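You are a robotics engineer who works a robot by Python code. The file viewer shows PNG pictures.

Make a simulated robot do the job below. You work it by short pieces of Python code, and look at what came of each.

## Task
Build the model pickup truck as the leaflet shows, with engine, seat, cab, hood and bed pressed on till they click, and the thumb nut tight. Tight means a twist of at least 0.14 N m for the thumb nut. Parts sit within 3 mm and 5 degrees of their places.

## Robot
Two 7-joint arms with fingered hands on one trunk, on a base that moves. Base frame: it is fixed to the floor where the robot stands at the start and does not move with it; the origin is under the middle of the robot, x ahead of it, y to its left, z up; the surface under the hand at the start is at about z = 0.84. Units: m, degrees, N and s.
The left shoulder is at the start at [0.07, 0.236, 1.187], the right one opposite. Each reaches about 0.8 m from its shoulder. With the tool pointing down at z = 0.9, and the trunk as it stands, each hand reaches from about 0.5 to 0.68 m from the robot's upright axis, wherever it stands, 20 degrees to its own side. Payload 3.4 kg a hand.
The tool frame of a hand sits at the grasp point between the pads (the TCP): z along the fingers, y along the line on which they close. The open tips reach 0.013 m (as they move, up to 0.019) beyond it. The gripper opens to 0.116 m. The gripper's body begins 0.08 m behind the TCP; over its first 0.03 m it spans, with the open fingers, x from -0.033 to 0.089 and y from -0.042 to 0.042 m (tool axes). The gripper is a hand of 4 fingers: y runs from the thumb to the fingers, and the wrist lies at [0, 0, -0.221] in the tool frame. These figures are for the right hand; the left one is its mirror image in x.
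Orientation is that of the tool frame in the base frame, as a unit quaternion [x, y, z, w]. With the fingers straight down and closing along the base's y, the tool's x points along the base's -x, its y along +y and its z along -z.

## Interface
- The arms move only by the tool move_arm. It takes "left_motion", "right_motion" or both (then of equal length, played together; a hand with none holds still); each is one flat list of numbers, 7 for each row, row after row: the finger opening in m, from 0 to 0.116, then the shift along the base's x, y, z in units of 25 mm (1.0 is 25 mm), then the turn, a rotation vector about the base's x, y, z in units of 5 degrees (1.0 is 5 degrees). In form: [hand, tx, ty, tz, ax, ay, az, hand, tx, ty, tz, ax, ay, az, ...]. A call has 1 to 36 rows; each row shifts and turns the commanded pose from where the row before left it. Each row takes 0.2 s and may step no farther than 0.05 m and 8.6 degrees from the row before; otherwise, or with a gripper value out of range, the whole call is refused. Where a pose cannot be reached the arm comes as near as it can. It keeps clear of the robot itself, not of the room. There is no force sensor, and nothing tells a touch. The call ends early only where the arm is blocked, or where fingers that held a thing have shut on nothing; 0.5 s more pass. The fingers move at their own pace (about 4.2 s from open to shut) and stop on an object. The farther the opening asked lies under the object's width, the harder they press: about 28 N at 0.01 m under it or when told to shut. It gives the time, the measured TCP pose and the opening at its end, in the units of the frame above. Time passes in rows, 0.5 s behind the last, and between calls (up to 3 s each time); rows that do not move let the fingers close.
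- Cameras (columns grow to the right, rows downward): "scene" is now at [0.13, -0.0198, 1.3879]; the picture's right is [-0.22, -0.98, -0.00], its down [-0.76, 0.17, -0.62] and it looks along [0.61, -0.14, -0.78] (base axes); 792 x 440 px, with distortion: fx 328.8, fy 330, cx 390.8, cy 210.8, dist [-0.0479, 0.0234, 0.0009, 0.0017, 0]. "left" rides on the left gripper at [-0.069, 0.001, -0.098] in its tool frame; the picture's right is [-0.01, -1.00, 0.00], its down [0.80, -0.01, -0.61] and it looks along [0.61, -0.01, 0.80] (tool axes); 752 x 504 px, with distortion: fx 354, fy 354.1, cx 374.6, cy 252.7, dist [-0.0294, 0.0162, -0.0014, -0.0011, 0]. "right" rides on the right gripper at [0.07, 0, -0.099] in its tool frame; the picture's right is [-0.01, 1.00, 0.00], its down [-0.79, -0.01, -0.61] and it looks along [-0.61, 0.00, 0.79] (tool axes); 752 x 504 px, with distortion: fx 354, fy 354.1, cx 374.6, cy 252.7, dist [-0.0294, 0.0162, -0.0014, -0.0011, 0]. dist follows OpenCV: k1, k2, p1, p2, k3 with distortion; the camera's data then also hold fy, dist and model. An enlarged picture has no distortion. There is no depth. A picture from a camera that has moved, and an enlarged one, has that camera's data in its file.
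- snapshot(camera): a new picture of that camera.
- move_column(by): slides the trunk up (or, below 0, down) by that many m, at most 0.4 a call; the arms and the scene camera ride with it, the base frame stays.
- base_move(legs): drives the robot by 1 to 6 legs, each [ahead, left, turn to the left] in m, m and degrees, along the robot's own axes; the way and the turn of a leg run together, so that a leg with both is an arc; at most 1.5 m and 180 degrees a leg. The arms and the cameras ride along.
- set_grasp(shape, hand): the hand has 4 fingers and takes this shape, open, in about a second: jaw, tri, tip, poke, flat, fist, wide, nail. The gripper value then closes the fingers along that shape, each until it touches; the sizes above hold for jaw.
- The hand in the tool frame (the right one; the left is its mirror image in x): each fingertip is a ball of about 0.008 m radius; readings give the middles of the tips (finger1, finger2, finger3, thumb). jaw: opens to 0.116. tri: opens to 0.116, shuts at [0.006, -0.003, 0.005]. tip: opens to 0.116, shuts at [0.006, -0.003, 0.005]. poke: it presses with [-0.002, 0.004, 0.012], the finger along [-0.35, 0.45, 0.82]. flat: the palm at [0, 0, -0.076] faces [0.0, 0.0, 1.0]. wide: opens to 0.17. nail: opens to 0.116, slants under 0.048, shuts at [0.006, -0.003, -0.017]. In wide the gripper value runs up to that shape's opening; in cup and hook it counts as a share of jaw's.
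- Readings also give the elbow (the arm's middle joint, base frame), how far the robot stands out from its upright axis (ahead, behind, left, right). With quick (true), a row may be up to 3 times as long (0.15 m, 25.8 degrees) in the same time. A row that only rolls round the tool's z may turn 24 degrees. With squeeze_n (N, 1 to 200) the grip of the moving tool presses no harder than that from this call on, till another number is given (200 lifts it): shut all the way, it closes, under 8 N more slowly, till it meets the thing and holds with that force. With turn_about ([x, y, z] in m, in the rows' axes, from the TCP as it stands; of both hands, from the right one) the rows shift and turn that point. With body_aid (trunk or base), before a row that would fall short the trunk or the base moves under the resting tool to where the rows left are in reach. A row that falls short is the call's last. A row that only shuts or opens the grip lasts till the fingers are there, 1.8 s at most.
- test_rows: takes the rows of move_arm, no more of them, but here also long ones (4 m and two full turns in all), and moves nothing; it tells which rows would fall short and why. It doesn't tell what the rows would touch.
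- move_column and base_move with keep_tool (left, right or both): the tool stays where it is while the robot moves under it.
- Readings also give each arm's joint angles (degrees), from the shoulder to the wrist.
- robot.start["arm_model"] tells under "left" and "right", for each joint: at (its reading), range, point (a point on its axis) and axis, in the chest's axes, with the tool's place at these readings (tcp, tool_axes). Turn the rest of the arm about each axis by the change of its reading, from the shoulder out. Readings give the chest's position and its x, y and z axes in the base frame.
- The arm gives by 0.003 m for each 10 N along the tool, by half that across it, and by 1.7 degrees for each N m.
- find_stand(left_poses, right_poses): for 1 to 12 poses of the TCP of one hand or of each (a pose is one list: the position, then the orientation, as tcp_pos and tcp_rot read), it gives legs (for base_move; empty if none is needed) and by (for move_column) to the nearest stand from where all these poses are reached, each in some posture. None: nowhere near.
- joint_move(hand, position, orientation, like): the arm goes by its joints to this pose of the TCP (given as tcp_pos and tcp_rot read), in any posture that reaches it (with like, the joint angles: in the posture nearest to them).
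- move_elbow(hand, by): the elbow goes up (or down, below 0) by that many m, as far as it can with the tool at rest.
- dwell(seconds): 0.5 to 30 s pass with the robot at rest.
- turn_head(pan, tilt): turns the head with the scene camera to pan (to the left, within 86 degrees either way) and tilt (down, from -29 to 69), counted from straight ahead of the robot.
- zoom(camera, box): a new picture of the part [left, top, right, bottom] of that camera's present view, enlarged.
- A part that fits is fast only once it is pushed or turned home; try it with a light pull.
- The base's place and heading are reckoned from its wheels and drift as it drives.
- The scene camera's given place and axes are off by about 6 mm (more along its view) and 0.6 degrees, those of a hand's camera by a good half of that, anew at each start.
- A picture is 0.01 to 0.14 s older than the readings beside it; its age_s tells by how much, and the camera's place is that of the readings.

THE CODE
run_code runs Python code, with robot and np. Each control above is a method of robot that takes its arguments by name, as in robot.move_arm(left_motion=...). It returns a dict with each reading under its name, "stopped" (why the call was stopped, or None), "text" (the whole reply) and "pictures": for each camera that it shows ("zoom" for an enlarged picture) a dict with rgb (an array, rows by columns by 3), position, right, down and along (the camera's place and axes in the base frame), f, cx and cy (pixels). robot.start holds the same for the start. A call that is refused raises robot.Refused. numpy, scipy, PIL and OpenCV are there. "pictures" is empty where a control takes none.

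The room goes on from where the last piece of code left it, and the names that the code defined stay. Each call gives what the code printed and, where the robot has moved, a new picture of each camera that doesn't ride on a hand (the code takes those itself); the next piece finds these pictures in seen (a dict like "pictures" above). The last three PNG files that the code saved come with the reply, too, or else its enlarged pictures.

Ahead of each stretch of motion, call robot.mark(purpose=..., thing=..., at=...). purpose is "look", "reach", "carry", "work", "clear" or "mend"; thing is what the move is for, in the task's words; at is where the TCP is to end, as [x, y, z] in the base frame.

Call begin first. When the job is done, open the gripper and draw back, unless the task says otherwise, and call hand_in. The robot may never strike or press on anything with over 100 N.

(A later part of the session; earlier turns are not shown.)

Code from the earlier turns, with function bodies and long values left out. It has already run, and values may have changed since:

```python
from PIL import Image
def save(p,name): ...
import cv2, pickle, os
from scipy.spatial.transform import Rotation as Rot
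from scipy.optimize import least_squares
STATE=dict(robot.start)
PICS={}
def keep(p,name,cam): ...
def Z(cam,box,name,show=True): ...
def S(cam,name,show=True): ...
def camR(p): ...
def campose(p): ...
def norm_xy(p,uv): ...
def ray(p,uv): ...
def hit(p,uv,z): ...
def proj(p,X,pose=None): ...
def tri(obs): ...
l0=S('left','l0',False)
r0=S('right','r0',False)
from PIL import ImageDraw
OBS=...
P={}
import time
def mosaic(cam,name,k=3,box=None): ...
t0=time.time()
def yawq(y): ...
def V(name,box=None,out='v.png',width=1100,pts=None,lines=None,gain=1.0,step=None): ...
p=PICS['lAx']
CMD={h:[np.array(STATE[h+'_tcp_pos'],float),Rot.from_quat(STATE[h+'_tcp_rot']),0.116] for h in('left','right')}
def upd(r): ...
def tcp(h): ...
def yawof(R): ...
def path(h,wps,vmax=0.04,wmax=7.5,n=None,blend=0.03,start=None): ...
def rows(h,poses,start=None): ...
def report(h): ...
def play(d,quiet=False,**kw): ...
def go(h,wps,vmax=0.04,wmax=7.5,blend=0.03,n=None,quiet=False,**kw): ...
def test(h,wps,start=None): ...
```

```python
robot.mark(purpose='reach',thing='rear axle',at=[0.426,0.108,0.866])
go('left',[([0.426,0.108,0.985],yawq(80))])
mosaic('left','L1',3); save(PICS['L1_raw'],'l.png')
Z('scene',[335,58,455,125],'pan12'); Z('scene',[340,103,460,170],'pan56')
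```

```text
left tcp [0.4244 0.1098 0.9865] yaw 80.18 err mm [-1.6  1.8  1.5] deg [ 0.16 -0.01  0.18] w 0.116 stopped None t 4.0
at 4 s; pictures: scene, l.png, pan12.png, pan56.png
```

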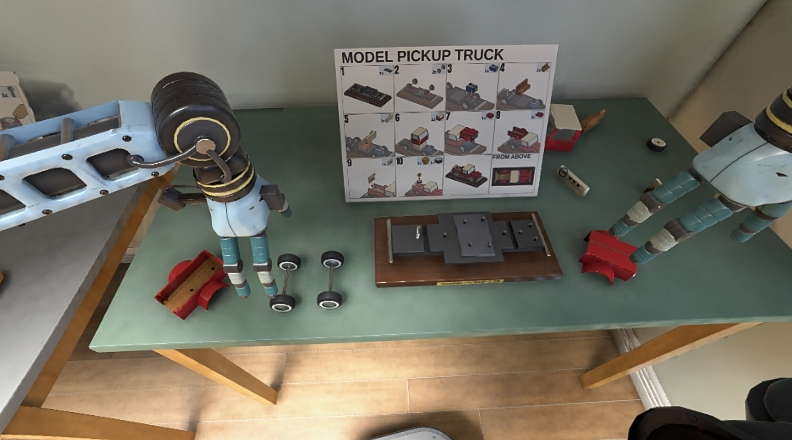

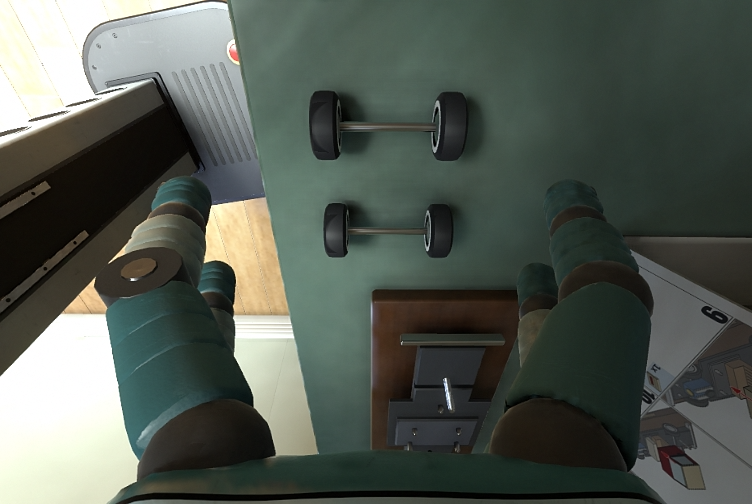

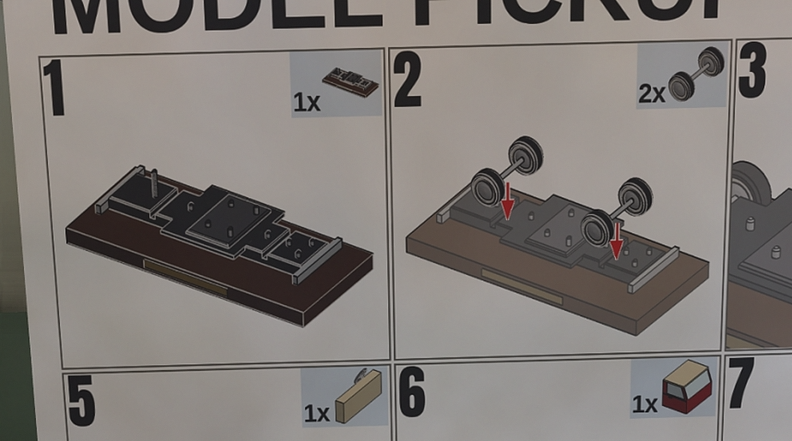

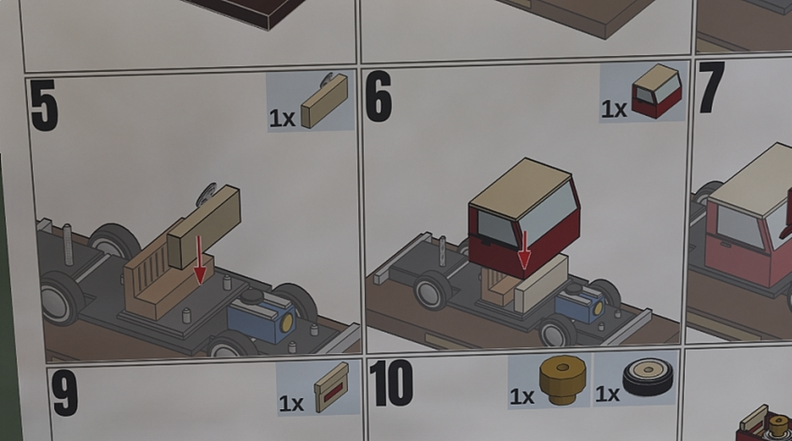

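```python
mosaic('scene','LEAF',6,[325,38,570,208]); mosaic('scene','S1',3)
def mount(p,h):
    o,R=campose(p); t=np.array(p['state'][h+'_tcp_pos']);Q=Rot.from_quat(p['state'][h+'_tcp_rot']).as_matrix()
    return Q.T@(o-t),Q.T@R
q=S('left','tmp',False)
for n in['l0','L0','L1_raw','L1','tmp']: print(n,PICS[n]['position'],PICS[n]['along'],mount(PICS[n],'left')[0],mount(PICS[n],'left')[1].T.ravel())
print(mount(r0,'right'))
for n in['s0','S1']: print(n,PICS[n]['position'],PICS[n]['along'],PICS[n]['right'])
r=robot.snapshot(camera='left'); print(r.keys(), r['text'])
print(STATE['text'])
V('L1',[850,200,1500,820],'v1.png'); V('L1',[1080,840,1620,1380],'v2.png',gain=1.5)
```

```text
l0 [ 0.4756 -0.0689  1.2236] [-0.6095 -0.0042 -0.7928] [-0.0699  0.0016 -0.0976] [-0.0065 -1.     -0.0008  0.794  -0.0047 -0.6079  0.6079 -0.0046  0.794 ]
L0 [ 0.4756 -0.0689  1.2236] [-0.6095 -0.0042 -0.7928] [-0.0699  0.0016 -0.0976] [-0.0065 -1.     -0.0008  0.794  -0.0047 -0.6079  0.6079 -0.0046  0.794 ]
L1_raw [0.4365 0.1784 1.0831] [-0.0985 -0.5956 -0.7972] [-0.0699 -0.0002 -0.0964] [-0.0053 -1.     -0.0019  0.7955 -0.003  -0.6059  0.6059 -0.0047  0.7955]
L1 [0.4365 0.1784 1.0831] [-0.0985 -0.5956 -0.7972] [-0.0699 -0.0002 -0.0964] [-0.0053 -1.     -0.0019  0.7955 -0.003  -0.6059  0.6059 -0.0047  0.7955]
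tmp [0.4365 0.1784 1.0831] [-0.0985 -0.5956 -0.7972] [-0.0699 -0.0002 -0.0964] [-0.0053 -1.     -0.0019  0.7955 -0.003  -0.6059  0.6059 -0.0047  0.7955]
(array([ 0.0694,  0.0009, -0.0986]), array([[-0.0058, -0.7942, -0.6077],
       [ 1.    , -0.0039, -0.0045],
       [ 0.0012, -0.6077,  0.7942]]))
s0 [ 0.13   -0.0198  1.3879] [ 0.6077 -0.1367 -0.7823] [-0.2209 -0.9753 -0.0012]
S1 [ 0.1299 -0.0187  1.3884] [ 0.6077 -0.1373 -0.7822] [-0.2209 -0.9753 -0.0004]
dict_keys(['stopped', 'text', 'taken', 'pictures']) taken
time_s: 4.0
left_tcp_pos: [0.4244, 0.1098, 0.9865]
left_tcp_rot: [-0.644, 0.765, 0.001, 0.001]
left_gripper_width: 0.116
left_shape: jaw
left_fingertips: [[-0.019, 0.0659, 0.0055], [0.0188, 0.066, 0.005], [0.0185, -0.0664, 0.0045], [-0.0187, -0.0665, 0.0052]]
left_joint angles: [94.8, 39.4, -91.5, 110.9, -86.3, 90.2, 61.5]
left_elbow: [0.3008, 0.3868, 1.2068]
right_tcp_pos: [0.2756, -0.3862, 1.0825]
right_tcp_rot: [0.0, 1.0, 0.001, -0.001]
right_gripper_width: 0.116
right_shape: jaw
right_fingertips: [[0.0187, 0.0654, 0.0055], [-0.0185, 0.0658, 0.005], [-0.0194, -0.0662, 0.0052], [0.0197, -0.0659, 0.0046]]
right_joint angles: [45.6, 126.3, -31.7, 134.1, -58.9, 86.3, 109.8]
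right_elbow: [-0.021, -0.4666, 1.312]
left joints allow a turn about the tool's z of: [230.0, -110.0]
trunk travel left (down, up): [-0.694, 0.246]
robot x, y, heading: [0.0003, 0.004, -0.4]
stands out: [0.505, 0.263, 0.447, 0.54]
chest position: [0.002, -0.0003, 1.1868]
chest axes: [[1.0, 0.0, -0.0018], [0.0, 1.0, 0.0008], [0.0018, -0.0008, 1.0]]
head pan, tilt: [-12.8, 51.4]
at 4 s; pictures: v1.png, v2.png
```

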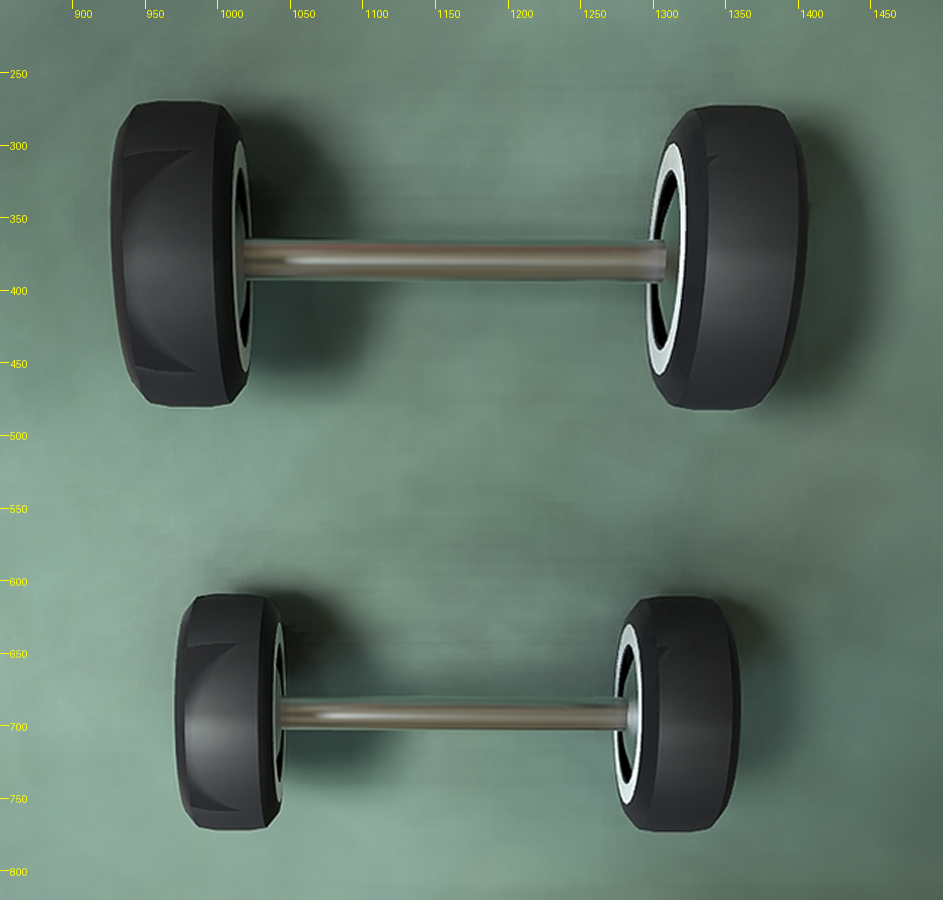

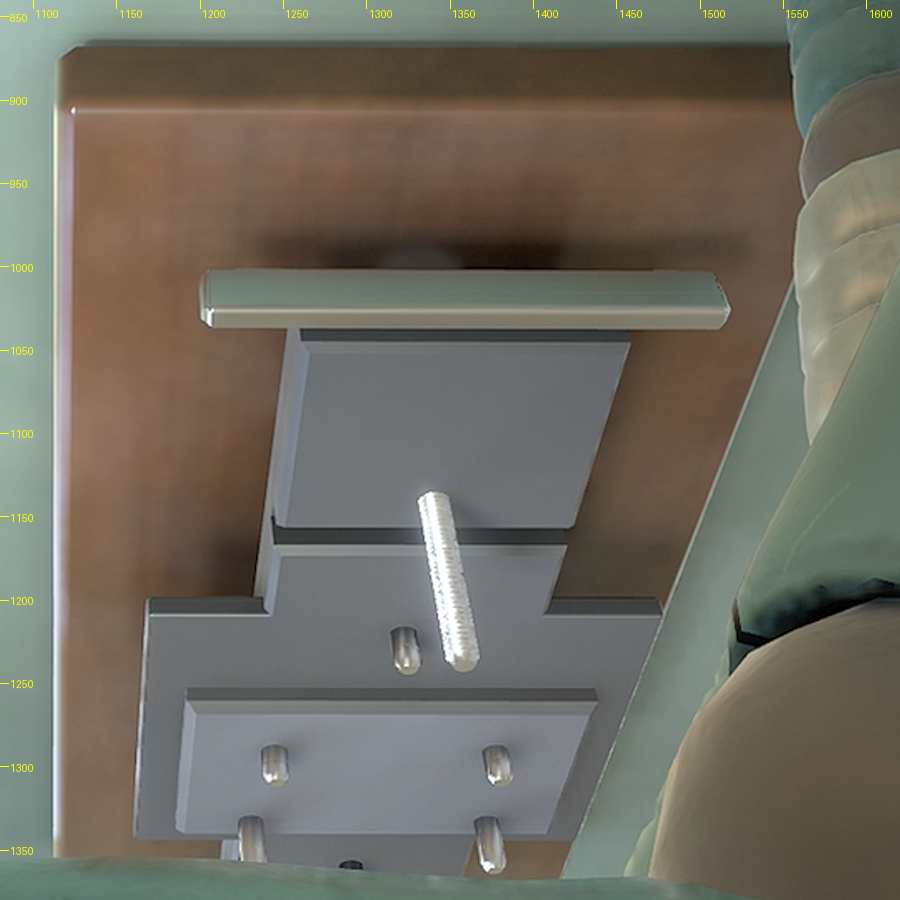

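```python
ST={}   # stations
OB=[]   # (point, station, nx, ny, sigma)
def skey(p):
    k=(p['cam'],)+tuple(np.round(p['position'],4))+tuple(np.round(p['along'],4))
    if k not in ST: ST[k]=dict(cam=p['cam'],o=np.array(p['position'],float),R=camR(p),d=np.zeros(6),epoch=p.get('epoch',0))
    return k
def ob(pic,sig=1.5,**pts):
    p=PICS[pic]; k=skey(p)
    for n,uv in pts.items():
        xy=norm_xy(p,uv)[0]
        OB[:]=[o for o in OB if not(o[0]==n and o[1]==k)]
        OB.append((n,k,xy[0],xy[1],max(sig/p['f'],0.0005)))
for n,o in OBS.items():
    for pic,uv in o: ob(pic,**{n:uv})
ob('v2',stud=(463,661),bed=(408,668),seatN=(275,780),seatF=(500,781),dashF=(494,869),plNR=(199,714),plNF=(186,832),plFR=(592,714),plFF=(546,833))
ob('v1',a1f=(667,258),a2f=(628,714),a1n=(243,257),a2n=(279,712))
ob('lAx',a1n=(197,321),a2n=(510,371)); ob('sAx',a1f=(291,139),a2f=(552,123)); ob('rAx',a2f=(680,343))
ob('sA',plFR=(516,62),plFF=(695,56),plNR=(564,298),plNF=(759,291)); ob('lA',plNR=(648,367)); ob('lB',plNF=(187,351)); ob('rA',plNF=(545,148))
V('LEAF',None,'v1.png',width=1470); V('R0',[980,860,1640,1420],'v2.png'); V('L1',[1850,680,2256,1200],'v3.png',gain=1.5)
```

```text
at 4 s; pictures: v1.png, v2.png, v3.png
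```

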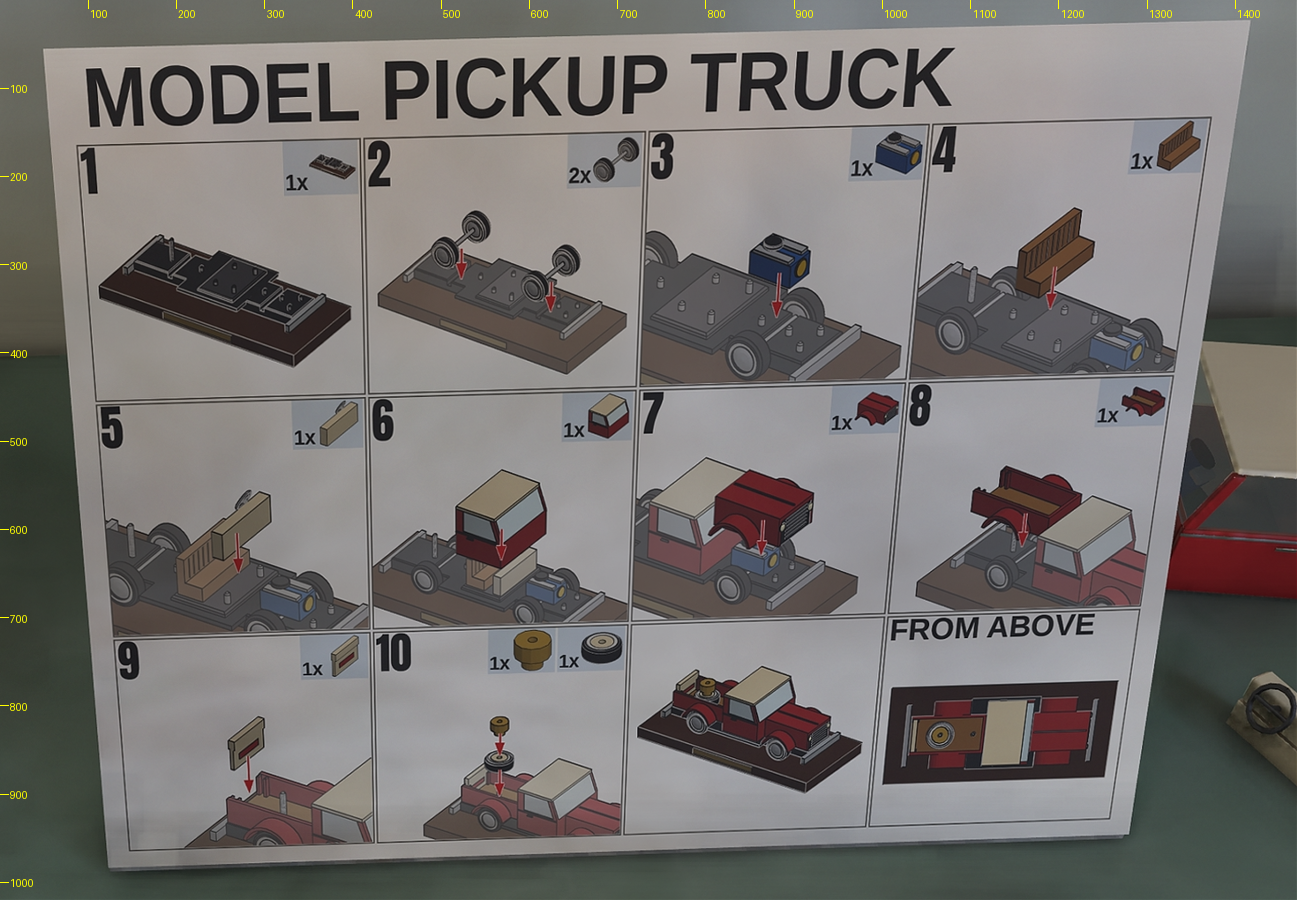

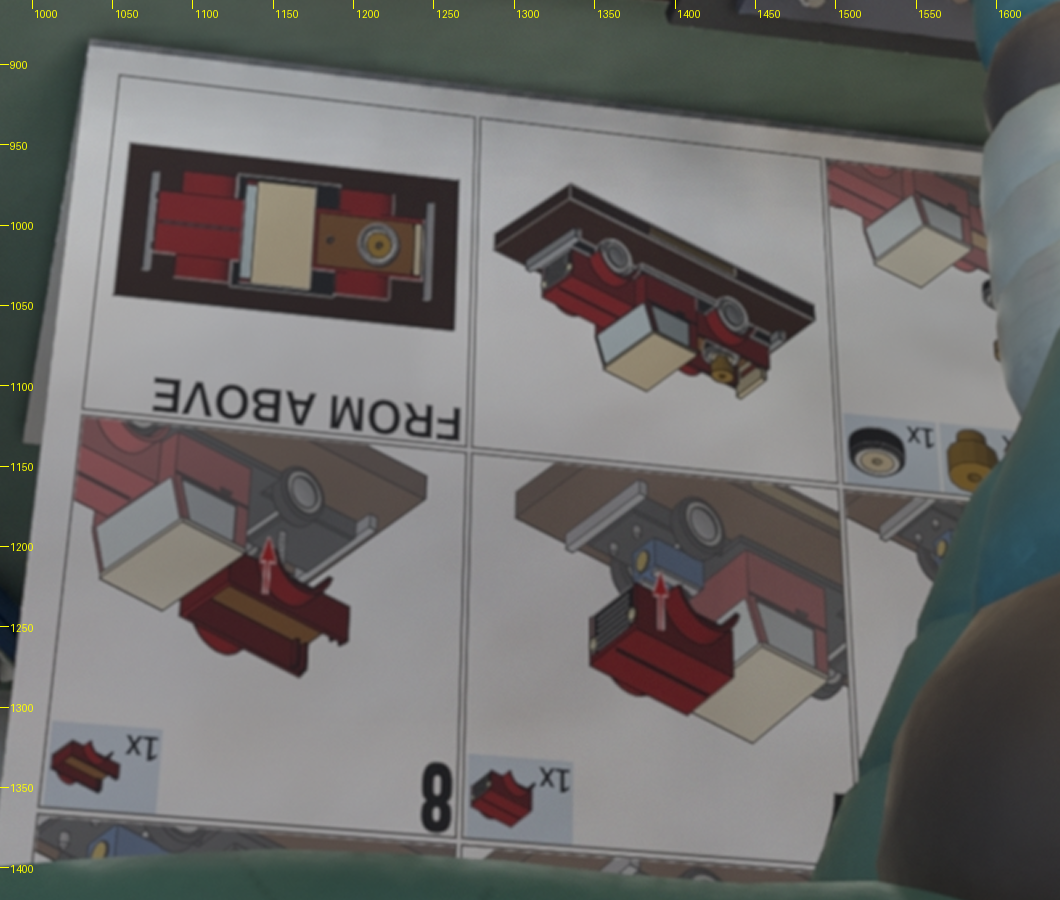

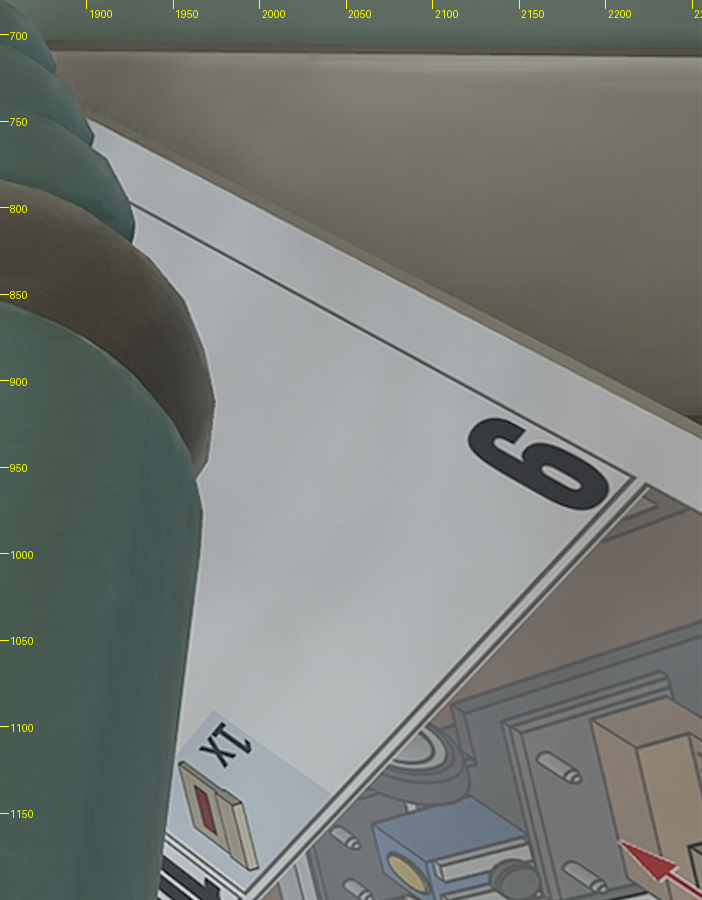

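```python
ob('v1',p12BR=(1109,818),p12BL=(869,826),tvTL=(892,688),tvTR=(1118,681),tvBR=(1104,777),tvBL=(883,784),p8TR=(1172,376),p11BL=(624,834),p9TL=(113,641),p9TR=(370,633))
ob('v2',p12BR=(120,75),p12BL=(475,117),tvTL=(455,331),tvTR=(113,295),tvBR=(130,143),tvBL=(460,180),p8TR=(38,806),p11BL=(821,157))
ob('v3',p9TL=(635,478),p9TR=(245,893))
CAL={c:np.zeros(6) for c in('scene','left','right')}
def stpose(s,cal=None,d=None):
    c=CAL[s['cam']] if cal is None else cal; d=s['d'] if d is None else d
    return s['o']+s['R']@c[:3]+d[:3], Rot.from_rotvec(d[3:]).as_matrix()@s['R']@Rot.from_rotvec(c[3:]).as_matrix()
def campose(p): return stpose(ST[skey(p)])
EXTRA=[]
def BA(verbose=True):
    cnt={}
    for o in OB: cnt[o[0]]=cnt.get(o[0],0)+1
    names=[n for n in cnt if cnt[n]>1]; obs=[o for o in OB if o[0] in names]; keys=list({o[1]:1 for o in obs})
    for n in names:
        A=np.zeros((3,3));b=np.zeros(3)
        for o in obs:
            if o[0]==n:
                c,R=stpose(ST[o[1]]); d=R@[o[2],o[3],1]; d/=np.linalg.norm(d); M=np.eye(3)-np.outer(d,d); A+=M;b+=M@c
        P[n]=np.linalg.solve(A+1e-9*np.eye(3),b)
    cams=list(CAL); x0=np.concatenate([CAL[c] for c in cams]+[ST[k]['d'] for k in keys]+[P[n] for n in names])
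    by={k:[o for o in obs if o[1]==k] for k in keys}
    idx={k:np.array([names.index(o[0]) for o in by[k]]) for k in keys}; xy={k:np.array([o[2:5] for o in by[k]]) for k in keys}
    def un(x): return dict(zip(cams,x[:18].reshape(3,6))),dict(zip(keys,x[18:18+6*len(keys)].reshape(-1,6))),x[18+6*len(keys):].reshape(-1,3)
    def f(x):
        C,D,X=un(x); r=[]
        for k in keys:
            o,R=stpose(ST[k],C[ST[k]['cam']],D[k]); c=(X[idx[k]]-o)@R
            r.append(((c[:,:2]/c[:,2:]-xy[k][:,:2])/xy[k][:,2:]).ravel())
        for k in keys: r.append(D[k]/np.r_[[.0003]*3,[.0008]*3])
        for c in cams: r.append(C[c]/(np.r_[.005,.005,.008,[.009]*3]*(1 if c=='scene' else .6)))
        PP=dict(zip(names,X))
        for e in EXTRA: r.append(np.atleast_1d(e(C,PP)))
        return np.concatenate(r)
    s=least_squares(f,x0,x_scale=1e-3); C,D,X=un(s.x)
    for c in cams: CAL[c]=C[c].copy()
    for k in keys: ST[k]['d']=D[k].copy()
    for n,x in zip(names,X): P[n]=x.copy()
    cov=np.linalg.inv(s.jac.T@s.jac); sd=np.sqrt(np.diag(cov))
    print('chi2',2*s.cost,'n',len(s.fun)-len(x0))
    for i,c in enumerate(cams): print(c,np.round(CAL[c][:3]*1e3,2),np.round(np.degrees(CAL[c][3:]),3),'+-',np.round(sd[6*i:6*i+3]*1e3,2),np.round(np.degrees(sd[6*i+3:6*i+6]),2))
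    i=0
    for k in keys:
        if verbose: print(k[:4],np.round(D[k][:3]*1e3,2),np.round(np.degrees(D[k][3:]),3))
        for o in by[k]:
            e=s.fun[i:i+2]; i+=2
            if np.abs(e).max()>2.5: print('  big',o[0],k[:4],e)
    return names
for n in BA(): print(n,P[n])
```

```text
chi2 25.604218989406714 n 62
scene [-2.82 -2.13  5.18] [ 0.152 -0.706 -0.035] +- [2.6  2.92 2.92] [0.25 0.24 0.18]
left [-1.27 -2.24 -9.66] [ 0.056 -0.04  -0.138] +- [1.36 1.92 2.31] [0.15 0.2  0.19]
right [-0.09 -2.44  0.18] [-0.025 -0.054  0.227] +- [2.5  2.05 2.61] [0.24 0.2  0.19]
('scene', np.float64(0.13), np.float64(-0.0198), np.float64(1.3879)) [ 0.04  0.03 -0.03] [ 0.016 -0.004  0.006]
('left', np.float64(0.4756), np.float64(-0.0689), np.float64(1.2236)) [ 0.04 -0.02 -0.03] [-0.006 -0.009 -0.015]
('right', np.float64(0.206), np.float64(-0.3859), np.float64(1.1809)) [-0.02 -0.   -0.02] [ 0.002 -0.001 -0.005]
('left', np.float64(0.4365), np.float64(0.1784), np.float64(1.0831)) [-0.03  0.01  0.04] [-0.006  0.01   0.017]
('scene', np.float64(0.1299), np.float64(-0.0187), np.float64(1.3884)) [-0.03 -0.02  0.03] [-0.013  0.002 -0.003]
stud [ 0.4557 -0.1315  0.9199]
bed [ 0.4471 -0.1804  0.8944]
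seatN [ 0.4155 -0.2166  0.898 ]
seatF [ 0.4649 -0.225   0.8979]
dashN [ 0.4069 -0.2493  0.9017]
dashF [ 0.4621 -0.2593  0.9017]
engR [ 0.4288 -0.2886  0.8937]
engF [ 0.4237 -0.3182  0.8937]
hoodN [ 0.4047 -0.3387  0.8937]
hoodF [ 0.4345 -0.3439  0.8935]
plNR [ 0.4005 -0.1975  0.8916]
plNF [ 0.3908 -0.2534  0.8911]
plFR [ 0.4863 -0.2126  0.891 ]
plFF [ 0.4762 -0.269   0.8906]
a1f [0.4638 0.1086 0.8595]
a2f [0.4519 0.0295 0.8599]
a1n [0.4025 0.1196 0.8615]
a2n [0.3909 0.0406 0.8608]
p12BR [ 0.5361 -0.4185  0.8504]
p12BL [ 0.5534 -0.321   0.8507]
tvTL [ 0.5804 -0.33    0.9013]
tvTR [ 0.5648 -0.4192  0.9009]
tvBR [ 0.5454 -0.4155  0.8663]
tvBL [ 0.5609 -0.3263  0.8668]
p8TR [ 0.6212 -0.4342  1.0013]
p11BL [ 0.5708 -0.2219  0.8509]
p9TL [ 0.6495 -0.0312  0.9257]
p9TR [ 0.6324 -0.1296  0.9247]
at 4 s; pictures: none, as the robot has not moved
```

```python
def circle3(c,n,r,m=40):
    n=np.array(n,float);n/=np.linalg.norm(n); a=np.cross(n,[0.3,0.5,0.81]);a/=np.linalg.norm(a);b=np.cross(n,a); t=np.linspace(0,2*np.pi,m+1)
    return np.array(c)+r*(np.outer(np.cos(t),a)+np.outer(np.sin(t),b))
MOUNT={'left':(np.array([-0.0694,0.0008,-0.0976]),(mount(l0,'left')[1]+mount(PICS['L1'],'left')[1])/2),'right':(np.array([0.0696,0.0003,-0.0987]),mount(r0,'right')[1])}
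def toolpose(p):
    """tool pose implied by the hand camera's reported pose"""
    if isinstance(p,str): p=PICS[p]
    s=ST[skey(p)]; t,M=MOUNT[p['cam']]; Q=Rot.from_rotvec(s['d'][3:]).as_matrix()@s['R']@Rot.from_matrix(M).as_matrix().T
    return s['o']+s['d'][:3]-Q@t,Q
def tiplines(p,h,pose=None,r=0.008):
    t,Q=pose if pose is not None else (toolpose(p) if p['cam']==h else (np.array(p['state'][h+'_tcp_pos']),Rot.from_quat(p['state'][h+'_tcp_rot']).as_matrix()))
    o=campose(p)[0]; L=[]
    for f in p['state'][h+'_fingertips']:
        c=t+Q@f; L.append(proj(p,circle3(c,c-o,r)))
    return L
V('L1',[350,480,1900,1000],'v1.png',width=1500,lines=tiplines(PICS['L1'],'left'),gain=1.5)
V('R0',[300,440,1950,1000],'v2.png',width=1500,lines=tiplines(PICS['R0'],'right'))
V('S1',[600,500,2000,950],'v3.png',width=1500,lines=tiplines(PICS['S1'],'right',toolpose('R0'))+tiplines(PICS['S1'],'left',toolpose('L1')))
```

```text
at 4 s; pictures: v1.png, v2.png, v3.png
```

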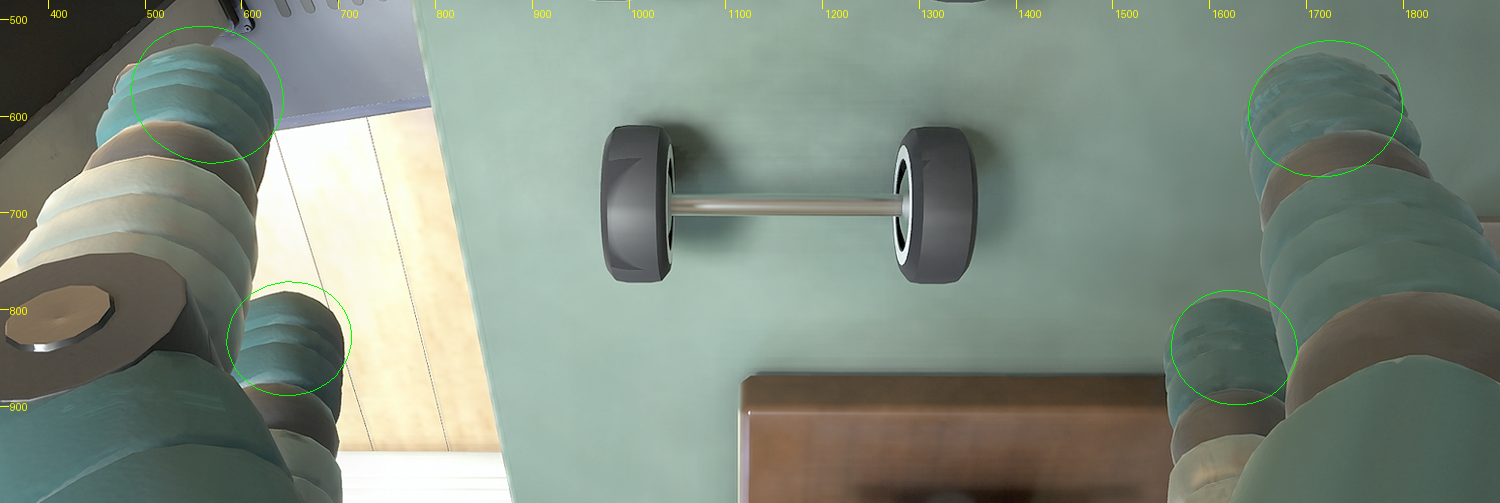

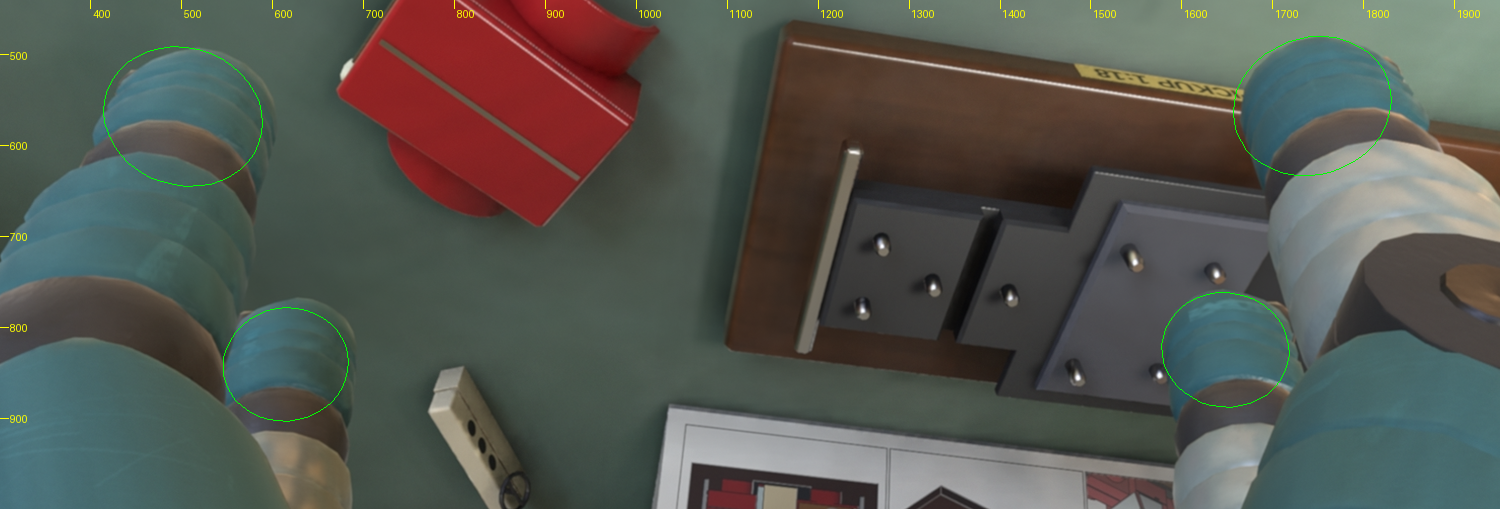

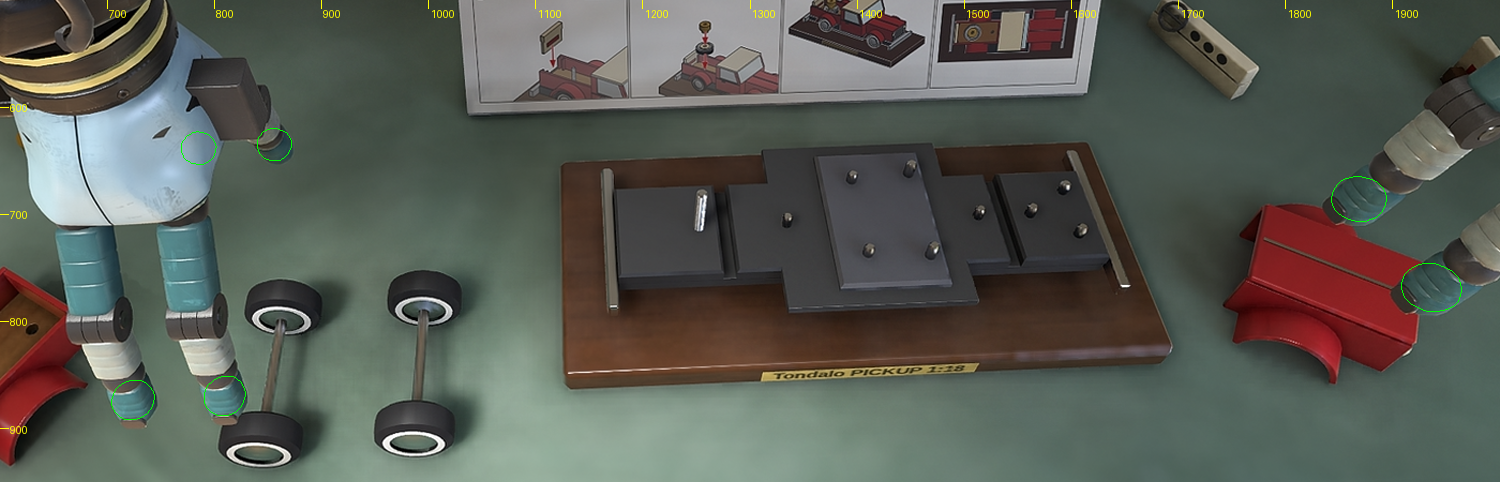

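```python
TIPOBS={'left':[],'right':[]}
for uv,f in [((197,111),(-.019,.066,.005)),((281,347),(.019,.066,.005)),((1228,354),(.019,-.066,.005)),((1319,121),(-.019,-.066,.005))]: TIPOBS['left'].append((norm_xy(PICS['v1'],uv)[0],np.array(f)))
for uv,f in [((195,118),(.019,-.066,.005)),((294,355),(-.019,-.066,.005)),((1227,350),(-.019,.066,.005)),((1316,108),(.019,.066,.005))]: TIPOBS['right'].append((norm_xy(PICS['v2'],uv)[0],np.array(f)))
def camintool(h,c=None):
    c=CAL[h] if c is None else c; t,M=MOUNT[h]; M=Rot.from_matrix(M).as_matrix()
    return t+M@c[:3],M@Rot.from_rotvec(c[3:]).as_matrix()
def tipres(C,PP):
    r=[]
    for h in TIPOBS:
        o,R=camintool(h,C[h])
        for xy,f in TIPOBS[h]:
            c=(f-o)@R; r+=list((c[:2]-xy*c[2])/np.array([0.0004,0.0008]))
    return np.array(r)
def flat(C,PP): return np.array([PP['bed'][2]-PP['engF'][2],PP['seatN'][2]-PP['seatF'][2],PP['dashN'][2]-PP['dashF'][2]])/0.0004
EXTRA[:]=[tipres,flat]
for n in BA(False)[:18]: print(n,P[n])
print(np.round(tipres(CAL,P),1))
print(toolpose('L1')[0],toolpose('L0')[0],toolpose('R0')[0])
def truckframe():
    o=(P['plNR']+P['plNF']+P['plFR']+P['plFF'])/4
    pts=np.array([P['stud'],P['bed'],(P['seatN']+P['seatF'])/2,(P['dashN']+P['dashF'])/2,P['engR'],P['engF'],(P['hoodN']+P['hoodF'])/2])[:,:2]
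    c=pts.mean(0); d=np.linalg.svd(pts-c)[2][0]; d*=np.sign(d@(pts[-1]-pts[0]))
    return c,d
c,d=truckframe(); n=np.array([-d[1],d[0]]); print(np.degrees(np.arctan2(d[1],d[0])))
def tf(X): X=np.array(X); return np.round(np.r_[(X[:2]-P['stud'][:2])@d,(X[:2]-c)@n,X[2]]*1000,1)
for k in list(P)[:14]: print(k,tf(P[k]))
V('sA',[250,90,480,320],'v1.png',gain=1.6);V('lA',[350,40,680,300],'v2.png',gain=1.4);V('sB',[340,70,680,330],'v3.png',gain=1.8)
```

```text
chi2 34.11925808259635 n 81
scene [-2.69 -1.31  5.64] [ 0.187 -0.672 -0.053] +- [2.19 2.64 1.17] [0.24 0.19 0.12]
left [-0.72 -3.59 -8.71] [ 0.017 -0.017 -0.08 ] +- [0.43 0.5  0.37] [0.11 0.12 0.13]
right [-0.   -1.73 -0.4 ] [ 0.148 -0.261  0.2  ] +- [0.46 0.6  0.36] [0.17 0.14 0.13]
stud [ 0.4562 -0.1322  0.9182]
bed [ 0.4475 -0.1813  0.8927]
seatN [ 0.4158 -0.2173  0.8965]
seatF [ 0.4654 -0.2258  0.8965]
dashN [ 0.4073 -0.2501  0.9004]
dashF [ 0.4625 -0.2601  0.9003]
engR [ 0.4291 -0.2895  0.8923]
engF [ 0.424  -0.3191  0.8925]
hoodN [ 0.405  -0.3397  0.8923]
hoodF [ 0.4348 -0.3449  0.8921]
plNR [ 0.4008 -0.1983  0.89  ]
plNF [ 0.3911 -0.2541  0.8897]
plFR [ 0.4868 -0.2134  0.8895]
plFF [ 0.4767 -0.2699  0.8891]
a1f [0.4645 0.1085 0.8573]
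a2f [0.4526 0.0291 0.8579]
a1n [0.4029 0.1193 0.8588]
a2n [0.3912 0.04   0.8583]
[ 0.1 -0.5  0.9  0.5 -0.6  0.5  0.2 -0.6  0.3  0.2 -0.4  1.  -0.4  0.1  0.7 -0.5]
[0.4254 0.1101 0.9854] [ 0.406  -0.0697  1.1263] [ 0.2753 -0.3859  1.0819]
-99.7473496563702
stud [  0.    0.1 918.2]
bed [ 49.8  -0.1 892.7]
seatN [ 90.6 -25.2 896.5]
seatF [ 90.6  25.  896.5]
dashN [124.4 -28.1 900.4]
dashF [125.   28.  900.3]
engR [159.6   0.1 892.3]
engF [189.6   0.  892.5]
hoodN [213.1 -15.1 892.3]
hoodF [213.2  15.1 892.1]
plNR [ 74.5 -43.2 890. ]
plNF [131.2 -43.4 889.7]
plFR [ 74.8  44.1 889.5]
plFF [132.2  43.6 889.1]
at 4 s; pictures: v1.png, v2.png, v3.png
```

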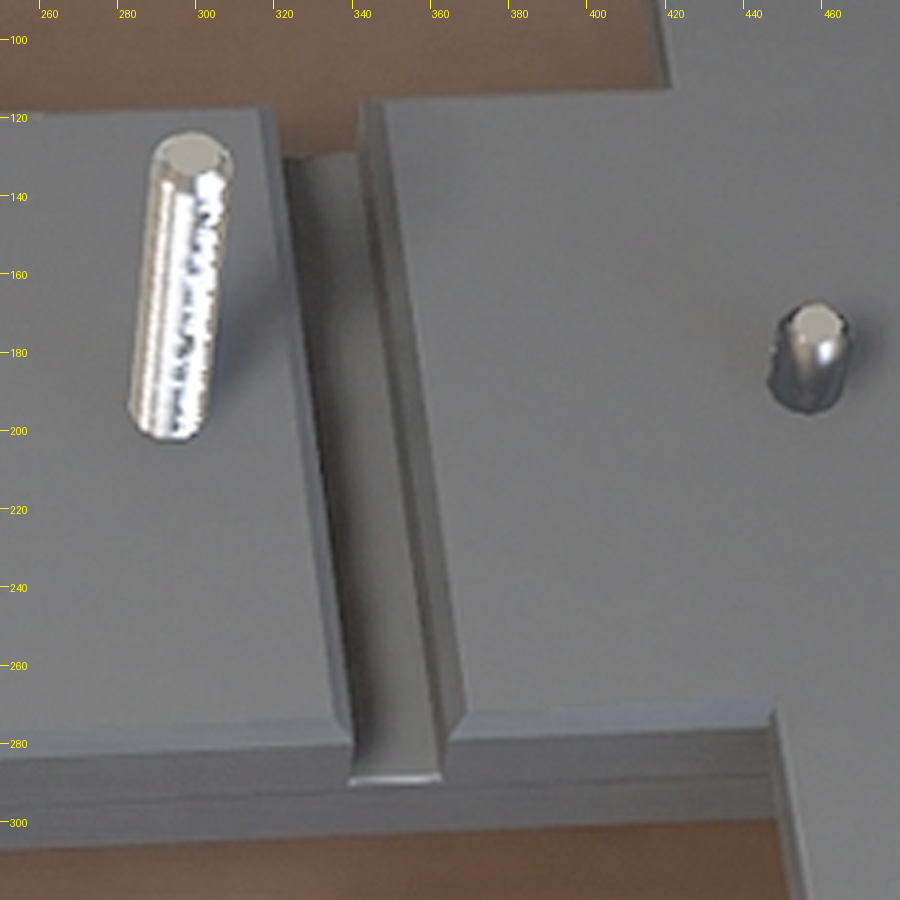

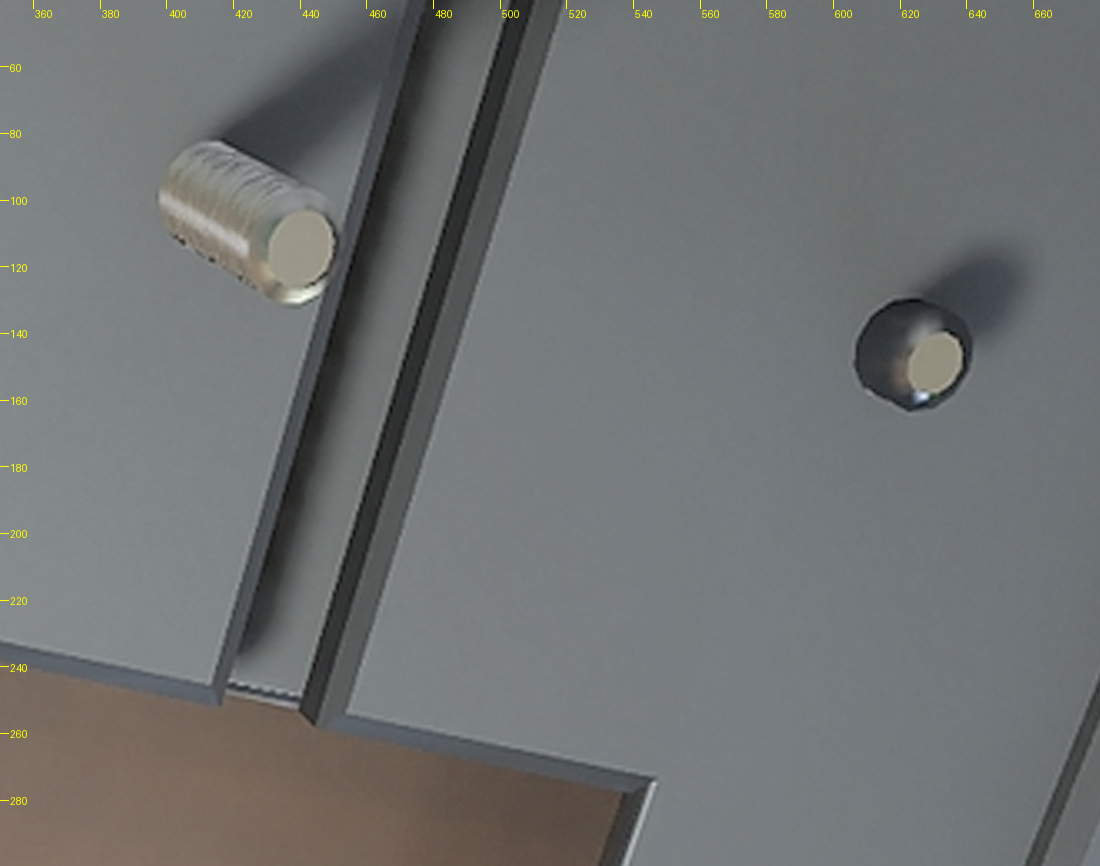

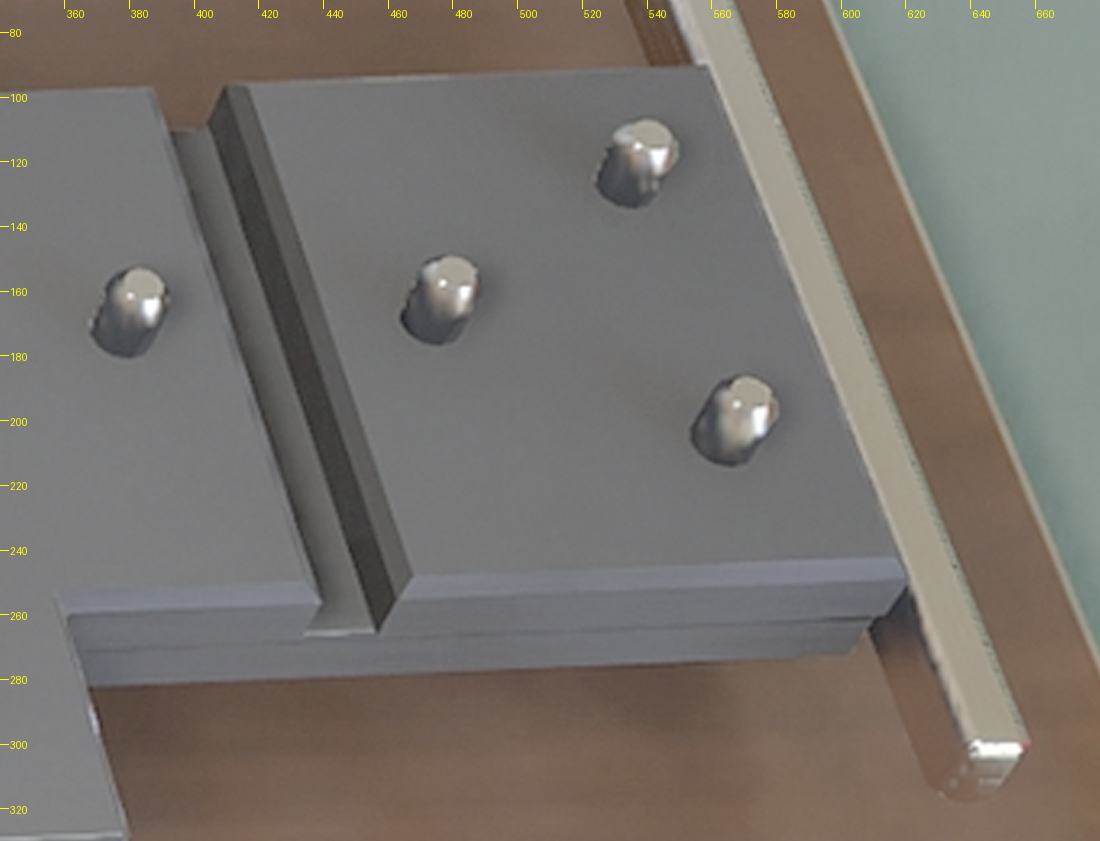

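```python
for nm,a,b in [('g top rear',(333,718),(213,686)),('g top front',(467,710),(346,714)),('g lip rear',(353,742),(221,706)),('g lip front',(446,739),(319,727)),('g bot front',(442,776),(300,703)),('wing in',(775,706),(655,778))]:
    X,e=tri([('v1',a),('v2',b)]); print(nm,tf(X),e)
for uv in [(413,574),(307,581),(248,86)]: print(tf(hit(PICS['v3'],uv,0.8845)))
for uv in [(306,633),(377,630)]: print(tf(hit(PICS['v3'],uv,0.877)))
p=PICS['L1']
for uv in [(927,372),(1407,377),(1350,271),(1350,482)]: print(hit(p,uv,0.858))
print((P['a1f']+P['a1n'])/2,(P['a2f']+P['a2n'])/2)
for a in('a1','a2'):
    v=P[a+'f']-P[a+'n']; print(np.linalg.norm(v),np.degrees(np.arctan2(v[1],v[0])))
```

```text
g top rear [  9.6 -28.6 885. ] [0.2, 0.2]
g top front [ 19.7 -28.6 885.2] [0.11, 0.11]
g lip rear [ 11.  -29.9 883.5] [0.11, 0.11]
g lip front [ 18.3 -30.  883.6] [0.31, 0.31]
g bot front [ 18.2 -29.5 877.3] [0.01, 0.01]
wing in [ 43.4 -28.7 884.2] [0.3, 0.3]
[179.7 -28.3 884.5]
[169.7 -28.5 884.5]
[179.9  28.8 884.5]
[171.4 -29.6 877. ]
[178.2 -29.6 877. ]
[0.3841 0.1233 0.858 ]
[0.4849 0.1055 0.858 ]
[0.4737 0.1287 0.858 ]
[0.472  0.0838 0.858 ]
[0.4337 0.1139 0.858 ] [0.4219 0.0346 0.8581]
0.0625527915623512 -10.014578838866331
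0.062293290404706644 -10.095660624201324
at 4 s; pictures: none, as the robot has not moved
```

```python
def now(h):
    p=S(h,'_'+h,False); t,Q=toolpose(p); return t,Rot.from_matrix(Q)
def rebase(h):
    t,Q=now(h); print(h,'rebase by',np.round((t-CMD[h][0])*1e3,2),np.round(np.degrees((Q*CMD[h][1].inv()).as_rotvec()),2)); CMD[h][0]=t; CMD[h][1]=Q
def dev(h):
    t,Q=now(h); print(h,'at',t,'dev mm',np.round((t-CMD[h][0])*1e3,2),'deg',np.round(np.degrees((Q*CMD[h][1].inv()).as_rotvec()),2)); return t,Q
rebase('left')
go('left',[([0.4337,0.1139,0.92],yawq(80)),([0.4337,0.1139,0.866],)],vmax=0.025)
dev('left')
mosaic('left','L2',3); V('L2',None,'v1.png',width=1300,lines=tiplines(PICS['L2'],'left'),pts=proj(PICS['L2'],[P[k] for k in('a1n','a1f','a2n','a2f')]))
```

```text
left rebase by [-0.56  2.09  0.42] [ 0.13 -0.14  0.07]
left tcp [0.4325 0.1133 0.8672] yaw 80.02 err mm [-1.2 -0.6  1.2] deg [0.25 0.06 0.02] w 0.116 stopped None t 5.9
left at [0.433  0.1133 0.8664] dev mm [-0.66 -0.57  0.44] deg [ 0.2  -0.15  0.13]
at 6 s; pictures: scene, v1.png
```

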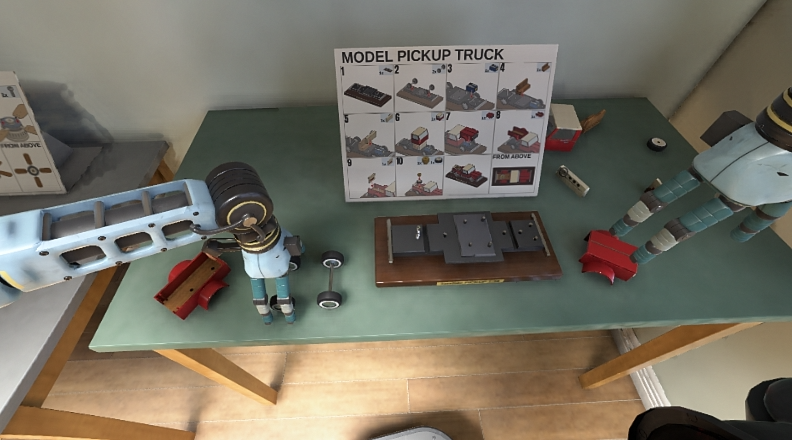

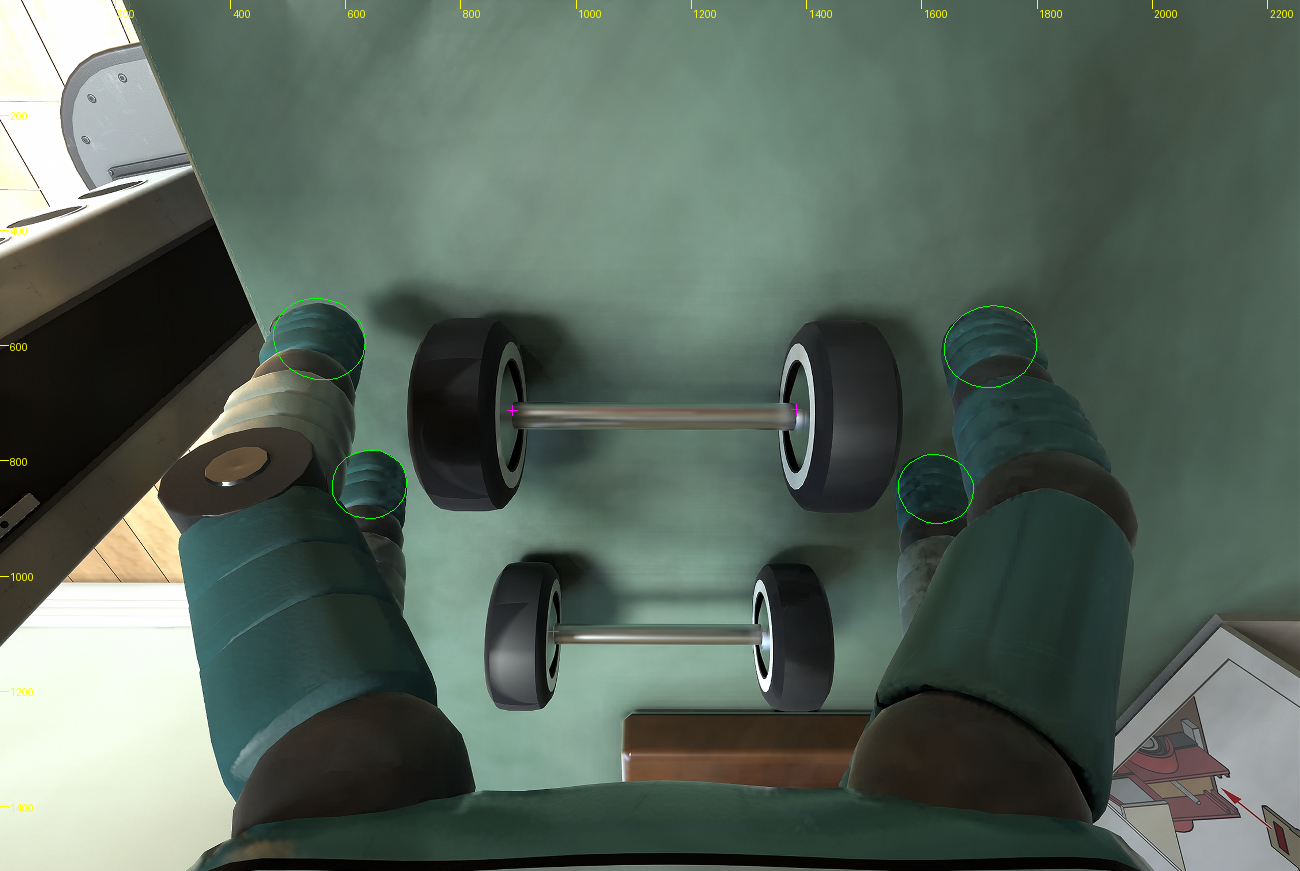

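```python
print(proj(PICS['v1'],[P[k] for k in('a1n','a1f','a2n','a2f')]))
V('L2',[800,540,1500,1260],'v2.png')
def grip(h,w,sq=None,n=1):
    kw={} if sq is None else dict(squeeze_n=sq)
    r=play({h:[(CMD[h][0],CMD[h][1],w)]*n},**kw); print(STATE[h+'_fingertips']); return r
grip('left',0.08,10)
mosaic('left','L3',3); V('L3',[400,400,1900,1100],'v1.png',width=1300,lines=tiplines(PICS['L3'],'left'))
Z('scene',[225,260,357,333],'z1')
```

```text
[[512.1918 410.5483]
 [796.1767 409.3418]
 [553.1044 631.0562]
 [761.3471 631.2026]]
left tcp [0.4324 0.1135 0.867 ] yaw 80.18 err mm [-1.3 -0.4  1. ] deg [0.25 0.06 0.18] w 0.0912 stopped None t 6.8
[[-0.0191, 0.0536, 0.0051], [0.0188, 0.0529, 0.0055], [0.0185, -0.0532, 0.0047], [-0.0189, -0.0531, 0.0048]]
at 7 s; pictures: scene, v2.png, v1.png, z1.png
```

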